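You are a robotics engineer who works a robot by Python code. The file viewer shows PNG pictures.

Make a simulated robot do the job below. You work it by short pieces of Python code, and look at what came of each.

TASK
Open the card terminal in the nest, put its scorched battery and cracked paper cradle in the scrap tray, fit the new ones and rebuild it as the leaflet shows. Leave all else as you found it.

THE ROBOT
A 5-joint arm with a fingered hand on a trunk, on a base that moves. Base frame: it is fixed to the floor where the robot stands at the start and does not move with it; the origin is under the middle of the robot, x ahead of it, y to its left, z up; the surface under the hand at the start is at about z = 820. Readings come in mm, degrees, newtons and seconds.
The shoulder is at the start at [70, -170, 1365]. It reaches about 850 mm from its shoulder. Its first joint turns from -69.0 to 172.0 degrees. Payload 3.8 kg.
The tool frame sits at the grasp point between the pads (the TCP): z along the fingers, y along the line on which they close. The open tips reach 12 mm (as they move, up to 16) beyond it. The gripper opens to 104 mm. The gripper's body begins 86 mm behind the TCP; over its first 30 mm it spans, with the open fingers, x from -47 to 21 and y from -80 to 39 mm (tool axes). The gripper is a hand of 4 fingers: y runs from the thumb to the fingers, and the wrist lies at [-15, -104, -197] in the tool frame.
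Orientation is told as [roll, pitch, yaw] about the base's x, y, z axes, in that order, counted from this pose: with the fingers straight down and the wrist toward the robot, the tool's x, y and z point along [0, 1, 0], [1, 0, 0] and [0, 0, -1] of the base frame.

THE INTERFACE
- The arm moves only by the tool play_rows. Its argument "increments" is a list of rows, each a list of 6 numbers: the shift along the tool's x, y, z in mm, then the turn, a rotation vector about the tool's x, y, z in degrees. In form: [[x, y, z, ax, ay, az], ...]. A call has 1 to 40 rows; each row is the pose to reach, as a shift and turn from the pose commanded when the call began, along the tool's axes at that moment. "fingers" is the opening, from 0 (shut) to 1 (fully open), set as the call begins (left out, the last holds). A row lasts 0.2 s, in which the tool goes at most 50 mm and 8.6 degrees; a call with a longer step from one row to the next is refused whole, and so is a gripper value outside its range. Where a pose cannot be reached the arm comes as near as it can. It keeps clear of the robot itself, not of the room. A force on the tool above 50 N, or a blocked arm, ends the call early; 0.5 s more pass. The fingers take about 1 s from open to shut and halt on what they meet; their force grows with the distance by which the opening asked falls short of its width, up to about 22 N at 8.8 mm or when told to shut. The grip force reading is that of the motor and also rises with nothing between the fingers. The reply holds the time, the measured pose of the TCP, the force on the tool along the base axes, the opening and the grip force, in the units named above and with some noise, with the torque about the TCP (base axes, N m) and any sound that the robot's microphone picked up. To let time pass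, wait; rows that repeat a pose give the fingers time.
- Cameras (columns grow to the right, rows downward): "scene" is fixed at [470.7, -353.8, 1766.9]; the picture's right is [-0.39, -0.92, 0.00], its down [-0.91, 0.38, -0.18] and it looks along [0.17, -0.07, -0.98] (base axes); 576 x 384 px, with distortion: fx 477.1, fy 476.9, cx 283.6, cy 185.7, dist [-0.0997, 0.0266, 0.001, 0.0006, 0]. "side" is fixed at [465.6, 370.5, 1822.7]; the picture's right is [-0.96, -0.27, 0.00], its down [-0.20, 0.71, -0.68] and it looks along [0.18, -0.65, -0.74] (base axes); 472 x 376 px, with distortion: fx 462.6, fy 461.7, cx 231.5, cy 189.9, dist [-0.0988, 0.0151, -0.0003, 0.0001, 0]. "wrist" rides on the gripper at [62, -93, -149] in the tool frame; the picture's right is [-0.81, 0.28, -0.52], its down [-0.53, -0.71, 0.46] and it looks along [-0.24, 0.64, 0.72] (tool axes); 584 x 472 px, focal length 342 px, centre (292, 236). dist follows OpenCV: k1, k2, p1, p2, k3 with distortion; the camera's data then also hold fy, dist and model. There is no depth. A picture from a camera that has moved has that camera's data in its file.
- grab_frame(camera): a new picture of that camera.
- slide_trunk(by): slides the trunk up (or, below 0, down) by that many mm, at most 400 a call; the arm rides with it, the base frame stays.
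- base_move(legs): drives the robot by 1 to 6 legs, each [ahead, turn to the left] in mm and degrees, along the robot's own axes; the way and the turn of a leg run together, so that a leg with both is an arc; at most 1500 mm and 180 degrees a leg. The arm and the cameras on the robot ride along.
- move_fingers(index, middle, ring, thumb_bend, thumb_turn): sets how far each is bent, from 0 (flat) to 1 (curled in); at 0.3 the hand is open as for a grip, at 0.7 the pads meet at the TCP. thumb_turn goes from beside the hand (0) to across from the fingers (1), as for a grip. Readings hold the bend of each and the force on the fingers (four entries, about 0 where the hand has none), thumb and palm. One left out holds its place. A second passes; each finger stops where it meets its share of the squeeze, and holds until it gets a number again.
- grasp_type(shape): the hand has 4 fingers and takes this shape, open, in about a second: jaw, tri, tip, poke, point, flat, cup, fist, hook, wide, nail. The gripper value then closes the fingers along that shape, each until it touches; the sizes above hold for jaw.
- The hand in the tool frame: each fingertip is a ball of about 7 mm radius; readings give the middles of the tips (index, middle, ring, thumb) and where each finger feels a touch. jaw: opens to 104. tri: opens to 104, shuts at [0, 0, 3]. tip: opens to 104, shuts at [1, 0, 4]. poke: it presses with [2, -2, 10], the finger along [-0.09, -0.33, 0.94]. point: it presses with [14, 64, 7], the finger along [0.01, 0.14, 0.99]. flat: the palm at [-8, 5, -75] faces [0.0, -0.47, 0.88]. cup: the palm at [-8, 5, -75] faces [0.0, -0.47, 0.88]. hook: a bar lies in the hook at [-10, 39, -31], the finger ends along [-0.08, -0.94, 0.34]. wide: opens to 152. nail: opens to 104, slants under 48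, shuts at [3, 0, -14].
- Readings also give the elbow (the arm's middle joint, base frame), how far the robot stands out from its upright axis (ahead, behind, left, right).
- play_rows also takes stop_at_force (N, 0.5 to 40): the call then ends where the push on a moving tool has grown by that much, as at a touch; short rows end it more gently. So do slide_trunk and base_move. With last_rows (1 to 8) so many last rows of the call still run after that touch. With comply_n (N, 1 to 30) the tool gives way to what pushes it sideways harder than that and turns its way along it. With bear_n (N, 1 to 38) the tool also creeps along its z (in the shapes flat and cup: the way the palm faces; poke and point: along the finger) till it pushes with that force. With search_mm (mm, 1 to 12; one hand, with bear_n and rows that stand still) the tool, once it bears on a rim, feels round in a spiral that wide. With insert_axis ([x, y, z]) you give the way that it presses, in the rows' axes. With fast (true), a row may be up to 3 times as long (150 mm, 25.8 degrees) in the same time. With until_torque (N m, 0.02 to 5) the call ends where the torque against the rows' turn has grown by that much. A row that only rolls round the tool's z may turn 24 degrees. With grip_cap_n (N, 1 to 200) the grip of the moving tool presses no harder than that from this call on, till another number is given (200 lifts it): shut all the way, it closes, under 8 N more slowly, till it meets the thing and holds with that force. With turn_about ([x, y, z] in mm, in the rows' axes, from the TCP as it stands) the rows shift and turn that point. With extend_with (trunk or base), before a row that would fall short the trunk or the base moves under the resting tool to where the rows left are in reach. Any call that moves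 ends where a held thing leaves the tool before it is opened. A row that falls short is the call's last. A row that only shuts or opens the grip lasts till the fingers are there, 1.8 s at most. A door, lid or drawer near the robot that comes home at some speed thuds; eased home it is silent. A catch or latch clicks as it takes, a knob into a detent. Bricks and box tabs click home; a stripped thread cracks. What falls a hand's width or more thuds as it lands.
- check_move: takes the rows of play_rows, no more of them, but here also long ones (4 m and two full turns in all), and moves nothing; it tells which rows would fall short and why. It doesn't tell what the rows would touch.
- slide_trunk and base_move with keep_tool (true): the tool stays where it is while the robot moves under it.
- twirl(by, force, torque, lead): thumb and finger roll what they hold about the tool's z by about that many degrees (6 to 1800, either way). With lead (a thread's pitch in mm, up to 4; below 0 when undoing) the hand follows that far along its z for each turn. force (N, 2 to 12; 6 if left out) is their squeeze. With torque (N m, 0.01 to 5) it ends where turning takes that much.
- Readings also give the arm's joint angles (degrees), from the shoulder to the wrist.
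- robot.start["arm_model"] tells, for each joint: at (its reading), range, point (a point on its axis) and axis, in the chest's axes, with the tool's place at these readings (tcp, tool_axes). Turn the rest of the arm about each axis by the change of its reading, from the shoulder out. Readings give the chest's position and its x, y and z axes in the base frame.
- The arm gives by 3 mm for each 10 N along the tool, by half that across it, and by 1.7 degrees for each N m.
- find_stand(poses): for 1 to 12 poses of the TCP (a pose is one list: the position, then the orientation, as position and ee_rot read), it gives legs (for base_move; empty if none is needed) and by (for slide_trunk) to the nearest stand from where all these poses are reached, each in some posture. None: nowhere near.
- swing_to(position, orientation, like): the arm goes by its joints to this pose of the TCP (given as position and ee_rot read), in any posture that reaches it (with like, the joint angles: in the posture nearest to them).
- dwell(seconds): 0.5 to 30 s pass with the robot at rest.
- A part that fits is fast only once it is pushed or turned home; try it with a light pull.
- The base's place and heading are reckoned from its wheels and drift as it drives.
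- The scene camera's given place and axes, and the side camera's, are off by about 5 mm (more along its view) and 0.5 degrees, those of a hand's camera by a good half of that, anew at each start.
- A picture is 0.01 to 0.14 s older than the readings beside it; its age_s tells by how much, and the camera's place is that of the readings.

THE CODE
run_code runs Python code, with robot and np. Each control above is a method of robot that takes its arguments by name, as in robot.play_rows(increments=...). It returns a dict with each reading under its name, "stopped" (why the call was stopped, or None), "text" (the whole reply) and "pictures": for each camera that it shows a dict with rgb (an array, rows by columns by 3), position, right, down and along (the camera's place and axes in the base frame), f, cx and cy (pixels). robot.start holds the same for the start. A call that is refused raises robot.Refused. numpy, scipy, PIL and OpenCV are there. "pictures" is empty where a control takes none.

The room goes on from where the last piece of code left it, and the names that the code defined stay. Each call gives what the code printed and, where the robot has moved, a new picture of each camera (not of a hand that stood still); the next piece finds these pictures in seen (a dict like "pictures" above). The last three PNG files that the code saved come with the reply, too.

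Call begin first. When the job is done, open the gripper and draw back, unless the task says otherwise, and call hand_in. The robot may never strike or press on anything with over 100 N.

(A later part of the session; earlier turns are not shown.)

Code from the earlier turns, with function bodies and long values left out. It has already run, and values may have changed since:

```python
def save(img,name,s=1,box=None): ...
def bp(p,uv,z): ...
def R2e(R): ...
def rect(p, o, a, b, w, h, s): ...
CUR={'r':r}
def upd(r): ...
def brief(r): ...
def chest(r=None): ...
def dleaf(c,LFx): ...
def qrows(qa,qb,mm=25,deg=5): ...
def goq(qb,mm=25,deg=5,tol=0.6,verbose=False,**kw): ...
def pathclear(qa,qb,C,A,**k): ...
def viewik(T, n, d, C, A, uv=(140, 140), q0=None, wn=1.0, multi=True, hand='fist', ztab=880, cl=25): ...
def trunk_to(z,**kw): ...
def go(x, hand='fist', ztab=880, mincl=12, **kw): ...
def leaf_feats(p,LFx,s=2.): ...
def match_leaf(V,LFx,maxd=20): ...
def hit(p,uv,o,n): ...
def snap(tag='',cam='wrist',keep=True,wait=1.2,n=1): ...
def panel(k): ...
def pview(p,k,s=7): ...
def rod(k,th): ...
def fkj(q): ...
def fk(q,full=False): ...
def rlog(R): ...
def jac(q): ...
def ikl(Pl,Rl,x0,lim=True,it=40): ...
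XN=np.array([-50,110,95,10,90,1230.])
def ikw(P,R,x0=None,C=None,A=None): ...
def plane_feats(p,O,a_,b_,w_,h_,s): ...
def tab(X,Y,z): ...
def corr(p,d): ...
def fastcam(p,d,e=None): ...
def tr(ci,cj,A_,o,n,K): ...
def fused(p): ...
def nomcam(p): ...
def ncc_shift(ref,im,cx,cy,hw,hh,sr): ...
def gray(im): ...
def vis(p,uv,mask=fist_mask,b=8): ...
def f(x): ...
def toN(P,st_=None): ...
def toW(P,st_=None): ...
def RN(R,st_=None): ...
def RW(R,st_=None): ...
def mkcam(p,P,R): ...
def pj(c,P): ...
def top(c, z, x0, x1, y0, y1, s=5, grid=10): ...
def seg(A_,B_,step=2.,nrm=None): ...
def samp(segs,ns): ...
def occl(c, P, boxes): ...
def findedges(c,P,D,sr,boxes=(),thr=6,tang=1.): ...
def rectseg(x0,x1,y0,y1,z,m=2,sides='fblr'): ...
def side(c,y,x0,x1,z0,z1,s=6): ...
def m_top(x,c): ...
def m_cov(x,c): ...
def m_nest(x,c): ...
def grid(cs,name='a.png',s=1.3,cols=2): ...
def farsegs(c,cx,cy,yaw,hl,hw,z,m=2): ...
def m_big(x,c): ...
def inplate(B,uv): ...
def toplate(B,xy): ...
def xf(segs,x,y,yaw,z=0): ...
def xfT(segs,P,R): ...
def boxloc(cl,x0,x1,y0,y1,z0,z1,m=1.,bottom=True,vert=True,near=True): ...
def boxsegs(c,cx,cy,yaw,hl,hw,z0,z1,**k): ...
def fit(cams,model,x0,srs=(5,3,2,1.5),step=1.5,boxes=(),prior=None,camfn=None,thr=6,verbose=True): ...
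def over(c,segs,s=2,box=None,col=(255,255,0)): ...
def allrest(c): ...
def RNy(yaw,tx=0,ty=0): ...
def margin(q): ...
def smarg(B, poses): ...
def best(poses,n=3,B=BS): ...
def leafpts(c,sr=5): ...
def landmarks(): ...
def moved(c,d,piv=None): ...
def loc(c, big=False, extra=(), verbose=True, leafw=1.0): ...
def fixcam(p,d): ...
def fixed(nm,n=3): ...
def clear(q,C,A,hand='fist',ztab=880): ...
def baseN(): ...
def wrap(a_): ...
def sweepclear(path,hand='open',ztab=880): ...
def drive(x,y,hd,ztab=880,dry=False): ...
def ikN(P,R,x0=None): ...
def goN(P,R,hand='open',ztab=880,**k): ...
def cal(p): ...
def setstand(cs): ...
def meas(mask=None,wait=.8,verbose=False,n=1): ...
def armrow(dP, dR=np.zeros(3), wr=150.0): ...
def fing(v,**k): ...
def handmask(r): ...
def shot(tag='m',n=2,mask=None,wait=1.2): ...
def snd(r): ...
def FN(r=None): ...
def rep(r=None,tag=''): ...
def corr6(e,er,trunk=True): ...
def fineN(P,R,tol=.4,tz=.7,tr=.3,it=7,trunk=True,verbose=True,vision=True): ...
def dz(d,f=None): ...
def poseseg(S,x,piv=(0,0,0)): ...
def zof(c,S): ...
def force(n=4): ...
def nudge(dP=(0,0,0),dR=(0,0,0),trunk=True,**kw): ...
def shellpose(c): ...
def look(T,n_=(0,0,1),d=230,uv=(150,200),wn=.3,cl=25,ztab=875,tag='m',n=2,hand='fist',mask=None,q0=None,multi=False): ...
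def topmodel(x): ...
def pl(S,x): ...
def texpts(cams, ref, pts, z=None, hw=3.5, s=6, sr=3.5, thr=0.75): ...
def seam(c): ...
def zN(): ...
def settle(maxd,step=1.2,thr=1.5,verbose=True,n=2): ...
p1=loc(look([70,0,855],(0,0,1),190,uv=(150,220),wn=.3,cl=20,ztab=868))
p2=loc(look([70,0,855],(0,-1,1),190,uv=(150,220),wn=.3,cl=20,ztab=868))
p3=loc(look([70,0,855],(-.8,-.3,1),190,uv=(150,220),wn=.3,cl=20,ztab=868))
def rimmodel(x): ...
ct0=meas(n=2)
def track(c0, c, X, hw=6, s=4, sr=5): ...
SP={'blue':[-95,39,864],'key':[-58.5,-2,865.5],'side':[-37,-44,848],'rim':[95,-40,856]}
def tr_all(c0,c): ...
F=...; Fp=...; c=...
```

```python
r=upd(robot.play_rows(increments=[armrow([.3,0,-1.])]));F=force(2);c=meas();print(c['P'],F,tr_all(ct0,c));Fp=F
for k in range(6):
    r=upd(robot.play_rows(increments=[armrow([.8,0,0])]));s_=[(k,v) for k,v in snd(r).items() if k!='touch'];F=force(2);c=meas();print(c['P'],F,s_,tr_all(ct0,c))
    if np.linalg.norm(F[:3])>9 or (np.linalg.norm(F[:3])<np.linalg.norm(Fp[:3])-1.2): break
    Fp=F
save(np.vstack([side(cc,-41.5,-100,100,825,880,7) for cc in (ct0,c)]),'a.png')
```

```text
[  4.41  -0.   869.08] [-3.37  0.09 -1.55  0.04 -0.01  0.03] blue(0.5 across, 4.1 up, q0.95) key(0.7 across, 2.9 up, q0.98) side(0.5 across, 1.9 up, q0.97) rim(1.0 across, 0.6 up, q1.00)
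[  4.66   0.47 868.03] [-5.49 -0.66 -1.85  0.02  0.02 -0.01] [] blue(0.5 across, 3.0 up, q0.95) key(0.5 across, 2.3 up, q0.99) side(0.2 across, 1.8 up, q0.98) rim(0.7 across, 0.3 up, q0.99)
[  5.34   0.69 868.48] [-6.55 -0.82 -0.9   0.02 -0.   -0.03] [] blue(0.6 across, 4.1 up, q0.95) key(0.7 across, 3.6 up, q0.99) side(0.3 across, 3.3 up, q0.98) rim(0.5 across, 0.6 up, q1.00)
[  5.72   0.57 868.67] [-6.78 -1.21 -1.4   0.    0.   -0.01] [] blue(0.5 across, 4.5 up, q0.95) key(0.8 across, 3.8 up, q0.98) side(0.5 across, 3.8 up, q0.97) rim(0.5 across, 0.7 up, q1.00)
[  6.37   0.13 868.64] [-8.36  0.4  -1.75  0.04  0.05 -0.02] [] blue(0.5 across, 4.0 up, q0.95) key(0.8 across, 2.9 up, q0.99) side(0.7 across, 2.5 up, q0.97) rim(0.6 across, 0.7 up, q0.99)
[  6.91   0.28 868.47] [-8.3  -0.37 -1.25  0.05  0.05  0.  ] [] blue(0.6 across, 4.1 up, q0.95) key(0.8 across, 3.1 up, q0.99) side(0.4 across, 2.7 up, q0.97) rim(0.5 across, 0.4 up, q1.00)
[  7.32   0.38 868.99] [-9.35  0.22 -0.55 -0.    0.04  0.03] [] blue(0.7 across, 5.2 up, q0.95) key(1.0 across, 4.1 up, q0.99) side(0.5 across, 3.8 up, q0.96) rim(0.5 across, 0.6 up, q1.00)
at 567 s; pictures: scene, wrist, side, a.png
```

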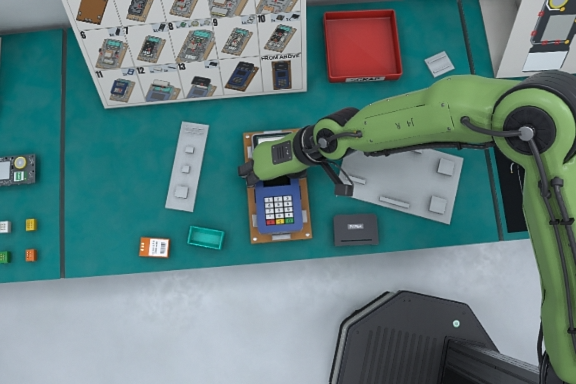

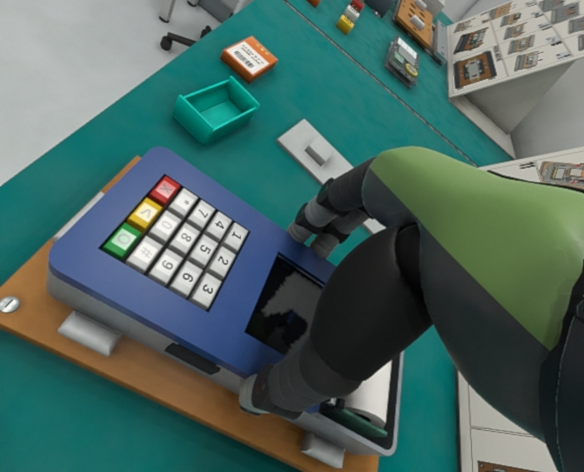

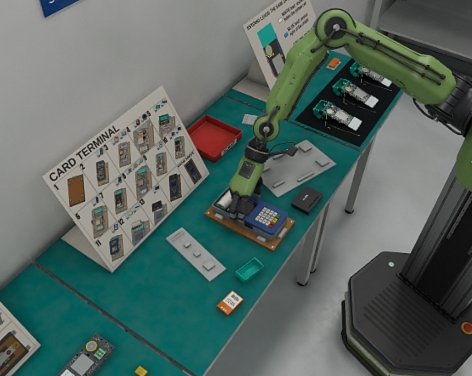

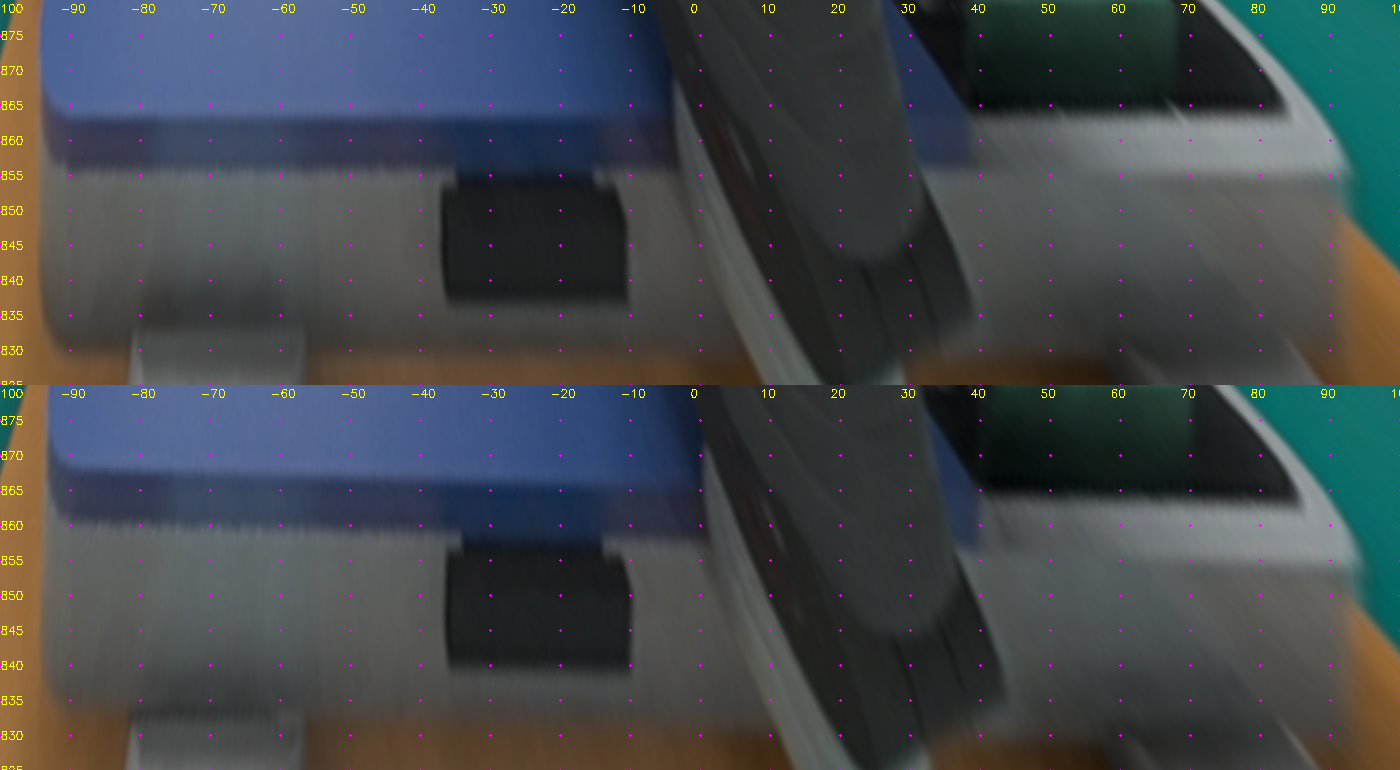

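```python
for k in range(8):
    F=force(1)
    if F[0]>-1.2: break
    r=upd(robot.play_rows(increments=[armrow([-min(2.,-F[0]*.4),0,-.3])]))
F=settle(7,1,2.5);c=meas();print(c['P'],F,tr_all(ct0,c))
r=fing(1);c=meas();print(tr_all(ct0,c))
dz(45)
r=fing(.8)
for b in (.9,.85,.8,.77,.74,.71,.68,.64,.6,.5):
    r=upd(robot.move_fingers(ring=b));print(b,r['bend'],r['fingertips'],r['finger forces'],r['shape'])
r=upd(robot.move_fingers(ring=.95))
```

```text
settle 866.1:-1.0 865.7:1.3 864.9:3.1 F [ 0.4  -0.97  3.15  0.   -0.01  0.03]
[  3.86   1.08 865.16] [ 0.4  -0.97  3.15  0.   -0.01  0.03] blue(-0.3 across, 0.1 up, q0.98) key(-0.2 across, 0.2 up, q1.00) side(-0.3 across, 0.1 up, q1.00) rim(-0.2 across, -0.3 up, q1.00)
blue(-0.3 across, 0.1 up, q0.98) key(-0.2 across, 0.1 up, q1.00) side(-0.2 across, -0.1 up, q1.00) rim(-0.1 across, -0.4 up, q0.99)
0.9 [0.38, 0.38, 0.93, 0.37, 0.98] [[7.5, 48.4, 4.6], [-8.5, 48.6, 4.7], [-24.3, -13.1, -50.9], [0.2, -50.2, 3.5]] [0.0, 0.1, 0.0, 0.0, 0.0, 0.0] fingers
0.85 [0.38, 0.38, 0.88, 0.37, 0.98] [[7.5, 48.4, 4.6], [-8.5, 48.6, 4.7], [-24.4, -14.8, -39.2], [0.2, -50.2, 3.5]] [0.0, 0.0, 0.0, 0.1, 0.0, 0.1] fingers
0.8 [0.38, 0.38, 0.82, 0.37, 0.98] [[7.5, 48.4, 4.6], [-8.5, 48.6, 4.7], [-24.2, -13.4, -25.9], [0.2, -50.2, 3.5]] [0.1, 0.0, 0.1, 0.1, 0.0, 0.0] fingers
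0.77 [0.38, 0.38, 0.77, 0.37, 0.98] [[7.5, 48.4, 4.6], [-8.5, 48.6, 4.7], [-25.7, -7.9, -13.5], [0.2, -50.2, 3.5]] [0.0, 0.1, 0.0, 0.0, 0.1, 0.0] fingers
0.74 [0.38, 0.38, 0.74, 0.37, 0.98] [[7.5, 48.4, 4.6], [-8.5, 48.6, 4.7], [-25.8, -0.7, -7.6], [0.2, -50.2, 3.5]] [0.1, 0.1, 0.0, 0.0, 0.0, 0.1] fingers
0.71 [0.38, 0.38, 0.71, 0.37, 0.98] [[7.5, 48.4, 4.6], [-8.5, 48.6, 4.7], [-26.3, 4.5, -0.7], [0.2, -50.2, 3.5]] [0.0, 0.1, 0.1, 0.1, 0.0, 0.0] fingers
0.68 [0.38, 0.38, 0.69, 0.37, 0.98] [[7.5, 48.4, 4.6], [-8.5, 48.6, 4.7], [-26.9, 10.2, 0.3], [0.2, -50.2, 3.5]] [0.1, 0.0, 0.0, 0.0, 0.0, 0.0] fingers
0.64 [0.38, 0.38, 0.64, 0.37, 0.98] [[7.5, 48.4, 4.6], [-8.5, 48.6, 4.7], [-26.9, 15.6, 0.4], [0.2, -50.2, 3.5]] [0.1, 0.0, 0.0, 0.0, 0.0, 0.0] fingers
0.6 [0.38, 0.38, 0.6, 0.37, 0.98] [[7.5, 48.4, 4.6], [-8.5, 48.6, 4.7], [-27.8, 19.8, -0.3], [0.2, -50.2, 3.5]] [0.0, 0.1, 0.0, 0.1, 0.0, 0.0] fingers
0.5 [0.38, 0.38, 0.5, 0.37, 0.98] [[7.5, 48.4, 4.6], [-8.5, 48.6, 4.7], [-27.1, 33.3, -0.4], [0.2, -50.2, 3.5]] [0.0, 0.1, 0.0, 0.1, 0.0, 0.0] fingers
at 595 s; pictures: scene, wrist, side
```

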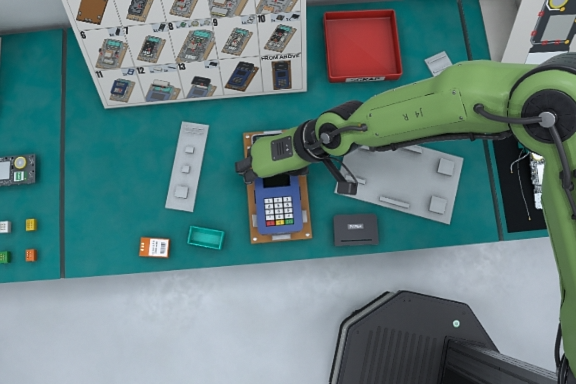

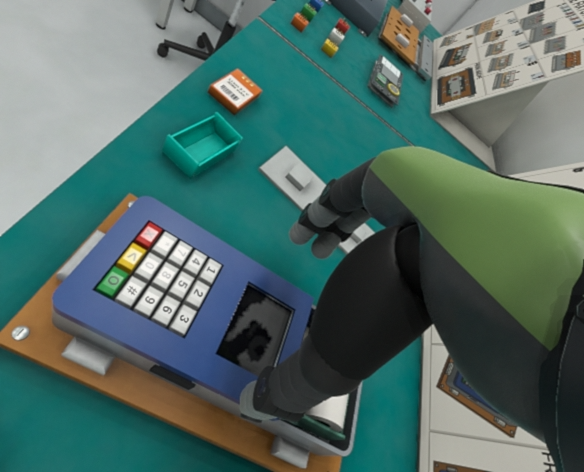

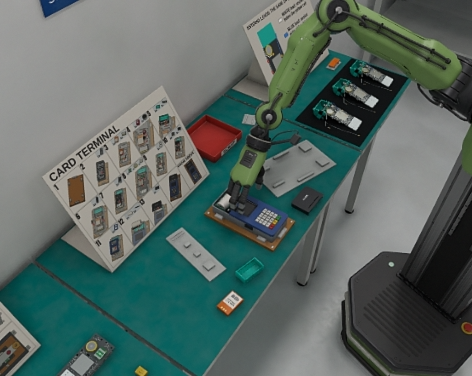

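```python
upd(robot.grasp_type(shape='tri'));fing(1)
goN([-69,.8,905],RNy(90))
c=fineN([-69,.8,885],RNy(90.1),it=3)
r=dz(865.5-c['P'][2],3);c=meas();print(c['P'],R2e(c['R']))
r=fing(0,grip_cap_n=16);upd(robot.dwell(seconds=1.5));rep();F=force(2);print(F,CUR['r']['fingertips'])
ct1=meas(n=2);print(ct1['P'])
SP={'blue':[-95,39,864],'blue2':[-95,-39,864],'key':[-79.6,16,865.5],'side':[-14,-44,848]}
for b in (.8,.77,.75):
    r=upd(robot.move_fingers(ring=b));print(b,r['bend'],r['fingertips'][2],r['finger forces'],r.get('touch'),FN(),r['stopped'])
    if r['finger forces'][2]>1: break
```

```text
fine 3 err [ 0.55 -0.36 -1.48] [-0.43 -0.03 -0.01]
[-68.25   0.04 866.39] [-0.11  0.41 90.06]
 P [-67.26   1.7  866.57] e [-0.    0.3  90.05] F [ 0.17 -0.47  1.9 ] M [-0.02 -0.02 -0.03] w 80.3 grip 15.8 [7.6, 7.1, 0.0, 0.0, 15.2, 0.1] stop None {'touch': [[7.9, 41.8, 4.3], [-9.0, 41.6, 3.9], None, [0.3, -42.0, 2.5]]}
[ 0.33 -1.1   1.8   0.06 -0.01  0.  ] [[8.4, 46.2, 3.6], [-9.5, 45.9, 3.9], [-25.6, -5.8, -66.3], [-0.2, -46.9, 2.7]]
[-68.16   0.79 866.24]
0.8 [0.4, 0.4, 0.94, 0.39, 0.98] [-26.2, -5.6, -55.4] [7.6, 7.3, 0.0, 0.0, 15.2, 0.0] [[8.1, 42.0, 4.4], [-9.0, 41.9, 3.9], None, [0.7, -41.5, 1.7]] [-0.57 -0.2   0.7 ] None
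0.77 [0.4, 0.4, 0.9, 0.39, 0.98] [-24.4, -7.5, -45.6] [7.5, 7.1, 0.1, 0.0, 15.3, 0.0] [[8.1, 42.0, 4.8], [-8.3, 42.3, 3.8], None, [1.3, -41.5, 2.4]] [-0.37 -0.45  1.2 ] None
0.75 [0.4, 0.4, 0.86, 0.39, 0.98] [-25.0, -9.1, -37.7] [7.6, 7.3, 0.0, 0.0, 15.1, 0.0] [[8.2, 42.3, 4.4], [-7.8, 41.1, 3.5], None, [1.4, -41.9, 2.5]] [ 0.57 -0.12  0.5 ] None
at 618 s; pictures: scene, wrist, side
```

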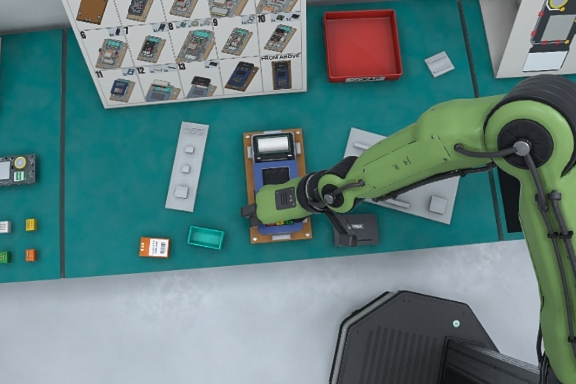

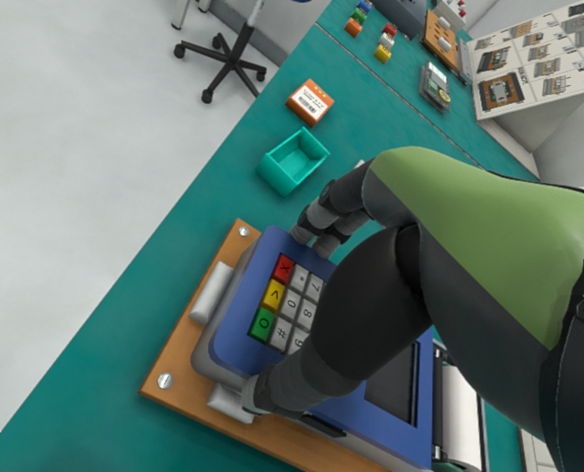

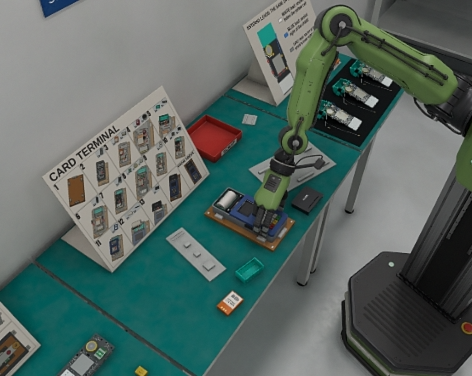

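```python
def fr(r): print(r['bend'],r['fingertips'][2],r['finger forces'],r.get('touch',[0]*4)[2],FN(r),r['stopped'],[(k,v) for k,v in snd(r).items() if k!='touch'])
for k in range(3):
    r=upd(robot.dwell(seconds=1));fr(r)
for k in range(6):
    if r['finger forces'][2]>1 or r['bend'][2]<.755: break
    r=upd(robot.move_fingers(ring=.75));fr(r)
```

```text
[0.4, 0.4, 0.86, 0.39, 0.98] [-25.1, -10.0, -36.2] [7.7, 7.3, 0.0, 0.1, 15.1, 0.1] None [-0.88 -0.52  0.5 ] None []
[0.4, 0.4, 0.86, 0.39, 0.98] [-25.1, -10.0, -36.2] [7.6, 7.2, 0.1, 0.1, 15.3, 0.0] None [ 0.36 -0.72  1.1 ] None []
[0.4, 0.4, 0.86, 0.39, 0.98] [-25.1, -10.0, -36.2] [7.6, 7.2, 0.1, 0.0, 15.2, 0.1] None [-0.31 -0.64  0.3 ] None []
[0.4, 0.4, 0.83, 0.39, 0.98] [-25.8, -9.9, -30.1] [7.6, 7.1, 0.1, 0.0, 15.2, 0.0] None [-0.09 -0.35  1.2 ] None []
[0.4, 0.4, 0.8, 0.39, 0.98] [-25.2, -9.6, -21.2] [7.6, 7.1, 0.1, 0.1, 15.3, 0.1] None [-0.53 -0.29 -0.2 ] None []
[0.4, 0.4, 0.78, 0.39, 0.98] [-26.0, -8.2, -15.7] [7.6, 7.1, 0.1, 0.0, 15.2, 0.1] None [ 0.07 -0.19  1.2 ] None []
[0.4, 0.4, 0.75, 0.39, 0.98] [-25.9, -4.3, -9.2] [7.7, 7.3, 0.0, 0.1, 15.0, 0.0] None [-0.27 -0.73  1.7 ] None []
at 625 s; pictures: scene, wrist, side
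```

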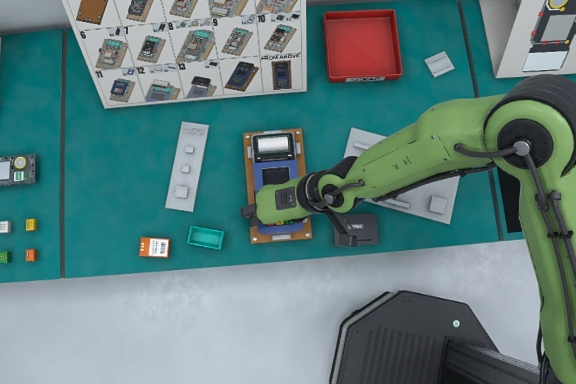

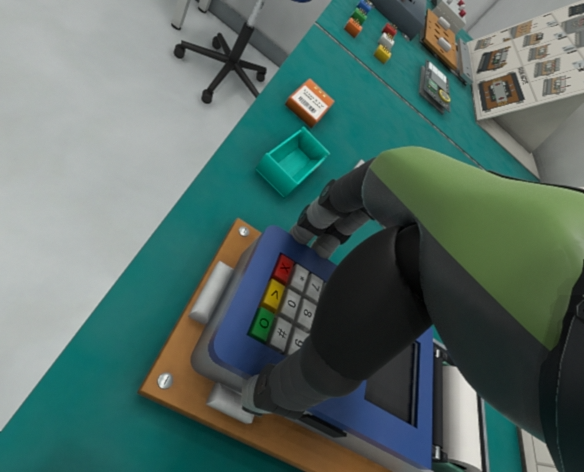

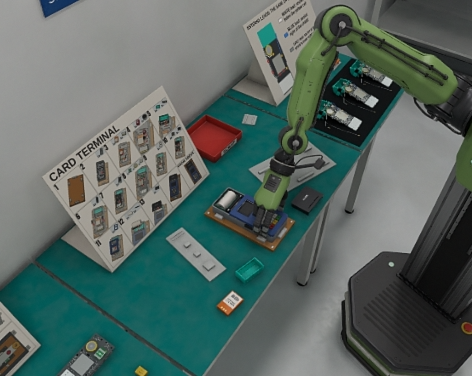

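```python
SP={'blue':[-96,39,864],'blue2':[-96,-39,864],'key':[-79.6,0,865.5],'side':[-14,-44,848],'roll':[50,-30,859]}
for b in (.735,.725,.715):
    r=upd(robot.move_fingers(ring=b));fr(r);F=force(2);c=meas();print('   ',c['P'],F,tr_all(ct1,c))
    if r['finger forces'][2]>6: break
```

```text
[0.39, 0.4, 0.74, 0.4, 0.99] [-25.6, -1.1, -6.4] [6.0, 6.8, 5.8, 0.0, 15.8, 0.1] [-25.6, -4.0, 0.5] [ 0.32 -2.43  3.9 ] None []
    [-68.29   0.92 866.33] [ 0.52 -3.58  4.    0.01 -0.14 -0.  ] blue(-0.4 across, -0.5 up, q0.88) blue2(-0.1 across, -0.1 up, q0.99) key(0.0 across, -0.2 up, q0.99) side(-0.0 across, -0.4 up, q1.00) roll(-0.1 across, -0.4 up, q0.98)
[0.39, 0.4, 0.73, 0.4, 0.99] [-26.7, 0.3, -6.9] [6.3, 6.9, 6.1, 0.0, 15.2, 0.1] [-27.0, -3.6, 1.4] [-0.25 -4.43  5.3 ] None []
    [-68.36   0.92 866.46] [-0.07 -4.63  5.6  -0.01 -0.16 -0.02] blue(-1.1 across, -0.9 up, q0.75) blue2(-0.2 across, -0.0 up, q0.99) key(-0.1 across, -0.0 up, q0.99) side(-0.1 across, -0.4 up, q1.00) roll(-0.1 across, -0.5 up, q0.98)
at 631 s; pictures: scene, wrist, side
```

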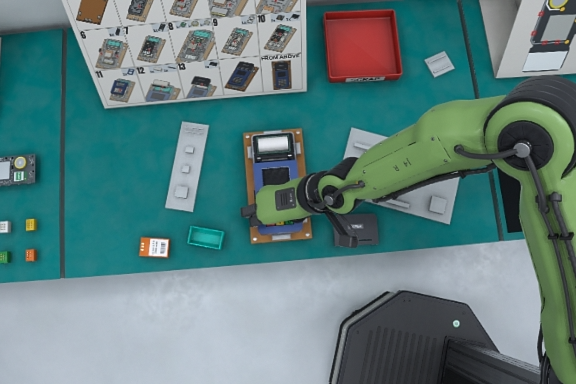

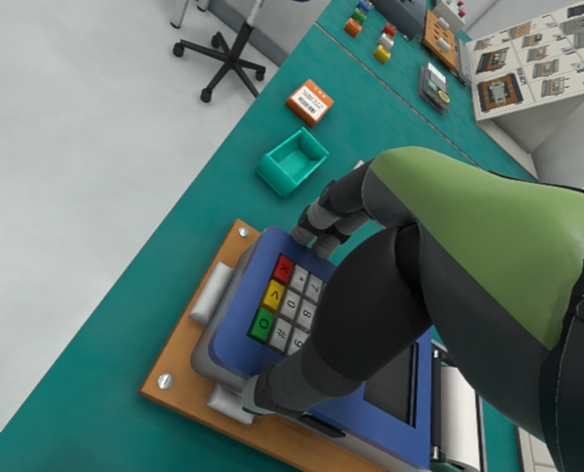

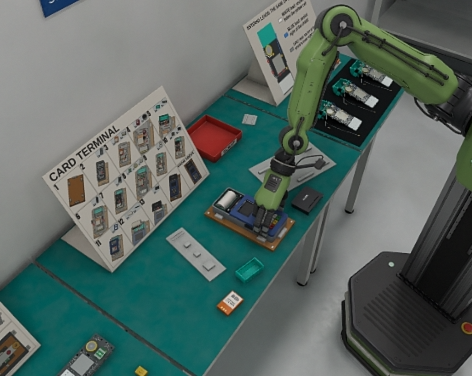

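```python
b=.725
for k in range(5):
    r=dz(1.);s_=[(k,v) for k,v in snd(r).items() if k!='touch'];F=force(2);c=meas();D=CUR['r']['finger forces'][2]
    print(c['P'],F,'ring',D,CUR['r']['fingertips'][2],'pull~%.1f'%(D-F[2]),s_,tr_all(ct1,c))
    if F[2]<-1 or D<4:
        break
```

```text
[-68.67   0.93 866.66] [ 0.44 -4.72  4.1  -0.01 -0.15 -0.01] ring 5.9 [-26.8, 1.3, -6.7] pull~1.8 [] blue(-0.5 across, -0.6 up, q0.91) blue2(-0.3 across, -0.4 up, q0.98) key(-0.2 across, -0.2 up, q0.99) side(-0.2 across, -1.1 up, q0.99) roll(-0.1 across, -0.6 up, q0.98)
[-68.69   0.69 867.28] [ 0.52 -1.94  0.95 -0.02 -0.16 -0.02] ring 4.4 [-26.5, 1.5, -4.5] pull~3.5 [] blue(-1.2 across, -0.7 up, q0.78) blue2(-0.3 across, -0.6 up, q0.99) key(-0.3 across, -0.3 up, q0.98) side(-0.2 across, -1.3 up, q0.99) roll(-0.0 across, -0.9 up, q0.98)
[-68.66   0.71 867.59] [-0.43 -2.11 -0.6  -0.06 -0.11 -0.  ] ring 4.6 [-26.5, 1.5, -4.5] pull~5.2 [] blue(-1.2 across, -0.6 up, q0.73) blue2(-0.3 across, -0.6 up, q0.99) key(-0.3 across, -0.3 up, q0.98) side(-0.2 across, -1.3 up, q0.99) roll(-0.0 across, -0.9 up, q0.98)
[-68.51   0.65 868.51] [-0.19 -1.87 -1.35 -0.15 -0.02  0.02] ring 0.0 [-27.2, 0.2, -5.6] pull~1.3 [] blue(-1.2 across, -0.3 up, q0.64) blue2(-0.1 across, -0.5 up, q0.98) key(-0.1 across, -0.3 up, q0.98) side(-0.0 across, -1.0 up, q0.99) roll(0.0 across, -0.7 up, q0.99)
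at 641 s; pictures: scene, wrist, side
```

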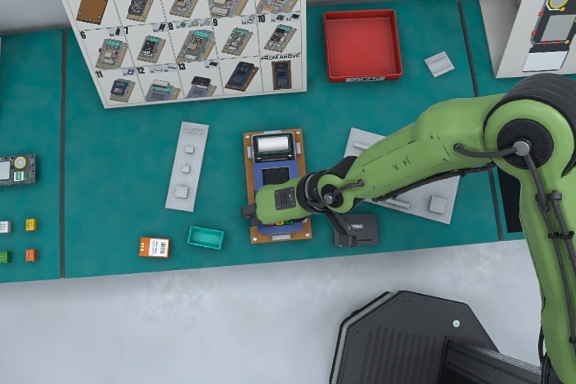

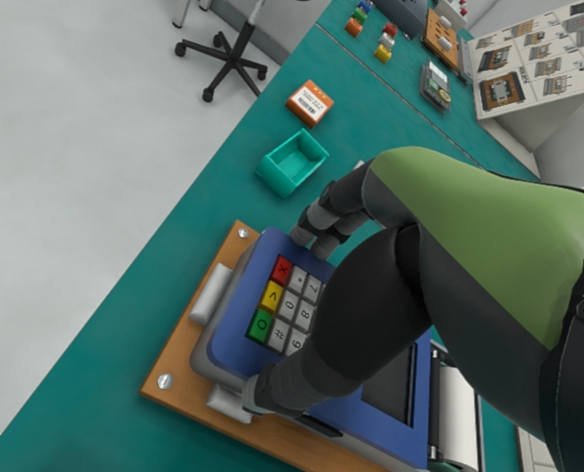

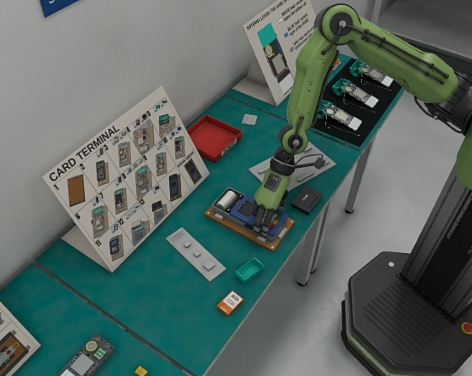

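```python
c=meas(n=3);print(CUR['r']['fingertips'],CUR['r']['touch'],CUR['r']['finger forces'])
save(np.hstack([cc['rgb'][200:472,170:480] for cc in (ct1,c)]),'a.png',2.8)
f1=fixed('side');save(f1['rgb'][160:270,190:310],'b.png',7)
```

```text
[[7.8, 45.9, 3.7], [-8.5, 46.8, 4.6], [-27.2, 0.2, -5.6], [-0.2, -46.9, 2.7]] [[7.6, 41.8, 5.5], [-8.2, 42.6, 3.3], None, [0.2, -41.9, 4.7]] [6.5, 6.4, 0.0, 0.0, 13.9, 0.0]
at 641 s; pictures: scene, wrist, side, a.png, b.png
```

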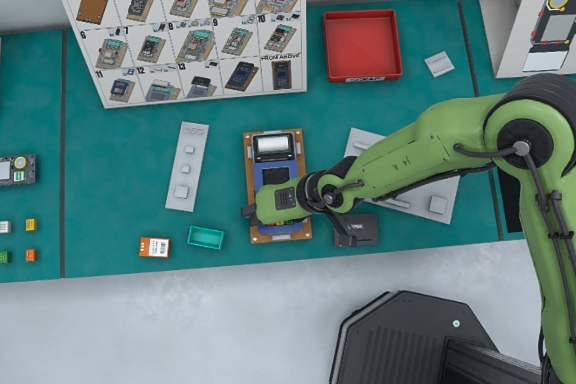

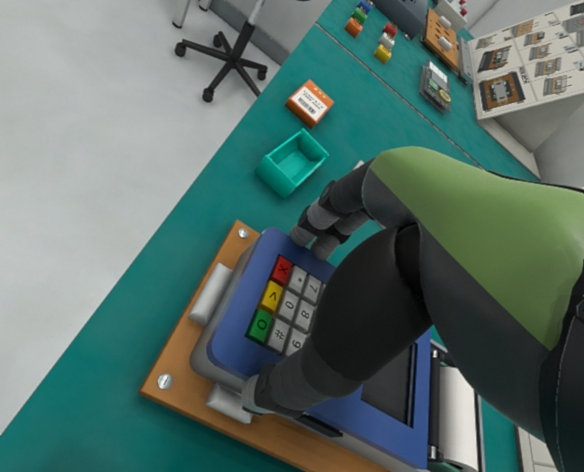

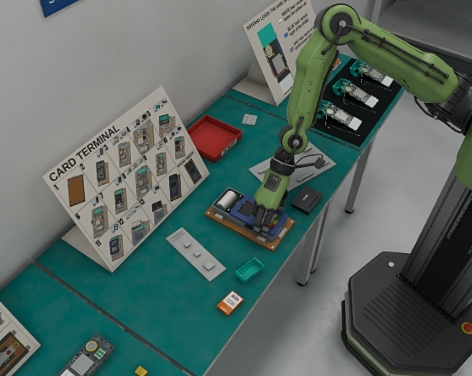

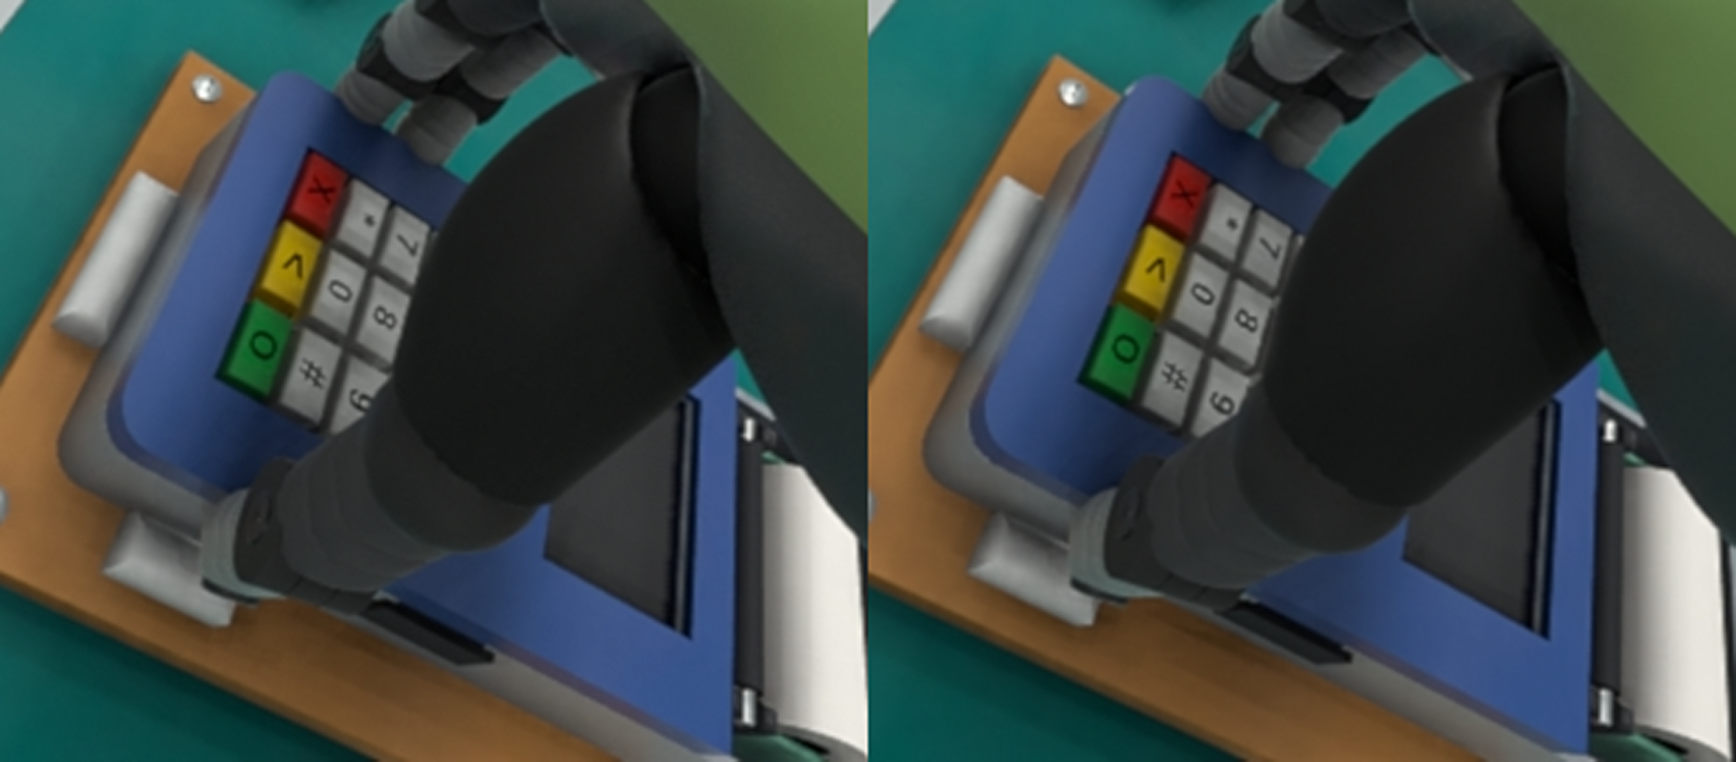

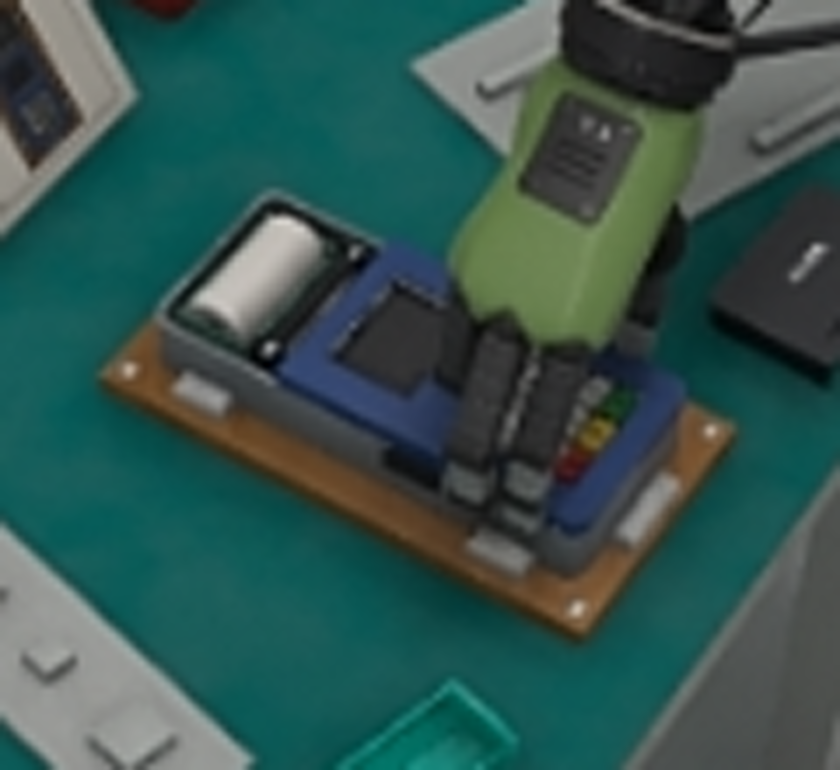

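```python
def stt():
    F=force(2);c=meas();r=CUR['r'];D=r['finger forces'][2]
    print(c['P'],F,'ring',D,r['fingertips'][2],'pull~%.1f'%(D-F[2]),[t and t[2] for t in r['touch']],tr_all(ct1,c));return F,D,c
for b in (.715,.705):
    r=upd(robot.move_fingers(ring=b));print(b,r['bend'],[(k,v) for k,v in snd(r).items() if k!='touch']);F,D,c=stt()
    if D>6: break
```

```text
0.715 [0.4, 0.4, 0.72, 0.41, 0.99] []
[-68.9    3.62 871.27] [ 0.85 -4.68  7.25 -0.4  -0.13 -0.05] ring 3.6 [-26.6, 6.6, -2.1] pull~-3.6 [6.2, 5.8, 4.9, 7.0] blue(-0.8 across, 2.8 up, q0.89) blue2(-1.3 across, 3.1 up, q0.98) key(-1.2 across, 2.5 up, q0.98) side(-1.5 across, 0.3 up, q0.99) roll(-1.6 across, 0.2 up, q0.97)
0.705 [0.43, 0.44, 0.71, 0.43, 1.0] []
[-68.51   3.91 873.71] [-1.11 -3.78 11.9  -0.   -0.01 -0.05] ring 0.0 [-26.6, 7.6, 0.3] pull~-11.9 [10.3, 10.4, None, 11.4] blue(-0.9 across, 2.1 up, q0.78) blue2(-1.3 across, 2.9 up, q0.98) key(-1.0 across, 2.0 up, q0.98) side(-1.8 across, -0.2 up, q0.99) roll(-1.7 across, -0.2 up, q0.98)
at 647 s; pictures: scene, wrist, side
```

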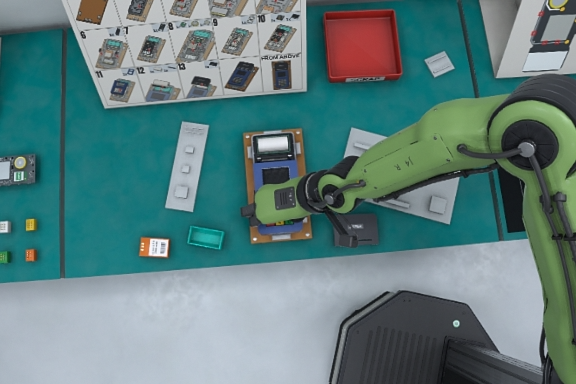

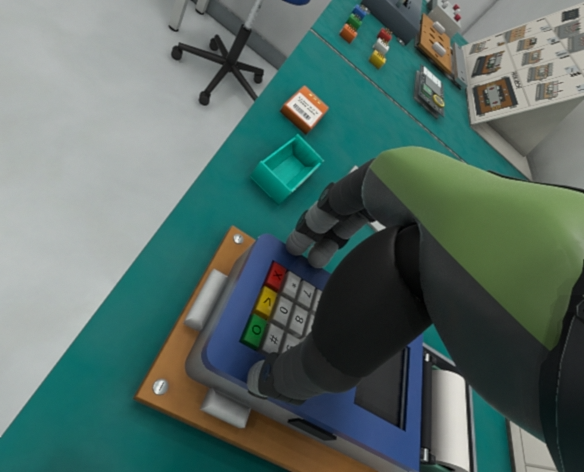

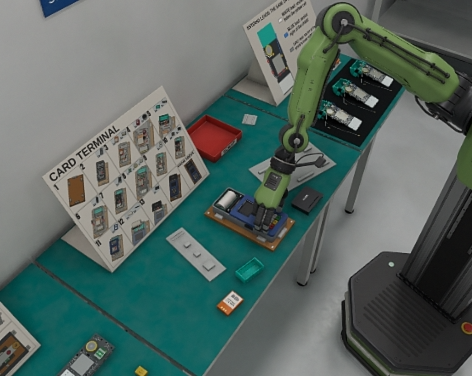

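```python
r=dz(4);rep(r);r=dz(20);rep(r)
upd(robot.grasp_type(shape='fist'));dz(20)
w1=loc(look([-50,-42,855],(0,-1,.7),200,uv=(150,200),wn=.4,cl=20,ztab=872))
w2=loc(look([-80,0,855],(-1,-.4,.9),220,uv=(150,200),wn=.3,cl=20,ztab=872))
w3=loc(look([-20,0,860],(0,0,1),220,uv=(170,230),wn=.3,cl=20,ztab=872))
save(np.vstack([side(cc,-41.5,-110,110,820,880,7) for cc in (w1,w2)]),'a.png')
grid([w1,w2,w3],'b.png',1.5)
```

```text
P [-69.35   0.12 873.57] e [ 0.1   0.1  90.05] F [ 0.83 -2.68  4.8 ] M [-0.12  0.06 -0.02] w 62.7 grip 6.6 [1.6, 2.9, 0.0, 0.0, 8.9, 0.1] stop None {'touch': [[9.0, 40.2, 10.8], [-4.1, 41.4, 12.1], None, [-3.3, -40.9, 11.0]]}
 P [-68.19   0.42 889.67] e [-0.    0.5  89.95] F [ 0.51 -4.48  0.6 ] M [-0.08 -0.03 -0.02] w 55.6 grip 2.9 [0.0, 0.0, 0.0, 0.1, 5.4, 0.0] stop the held thing left the tool; the commanded pose is now the measured one {'touch': [None, None, None, [-4.7, -37.0, 12.0]]}
look [ -40.65  103.95   99.69    2.04   82.9  1201.76] [ 0.5   0.46  0.17 -5.7  -3.71 -5.93] [16.3, 'table']
loc [ 0.31  0.08  0.34 -0.03 -0.    0.02] edges 202 mad 0.10 leaf 0 mad 0.00 sd [0.18 0.15 0.23]
look [ -62.    131.31  134.68  -80.7   147.72 1205.7 ] [ 0.19 -0.67 -0.   -2.09 11.58  1.77] [24.6, 'table']
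loc [-0.18 -0.07 -0.17 -0.    0.04 -0.05] edges 313 mad 0.18 leaf 145 mad 0.06 sd [0.12 0.1  0.18]
look [ -62.    143.     65.52   41.4   109.47 1186.44] [-0.01 -0.18  0.   -1.42  6.4   0.73] [33.5, 'table']
loc [ 0.28  0.1  -0.39  0.01 -0.01  0.03] edges 221 mad 0.09 leaf 1 mad 0.27 sd [0.16 0.08 0.15]
at 670 s; pictures: scene, wrist, side, a.png, b.png
```

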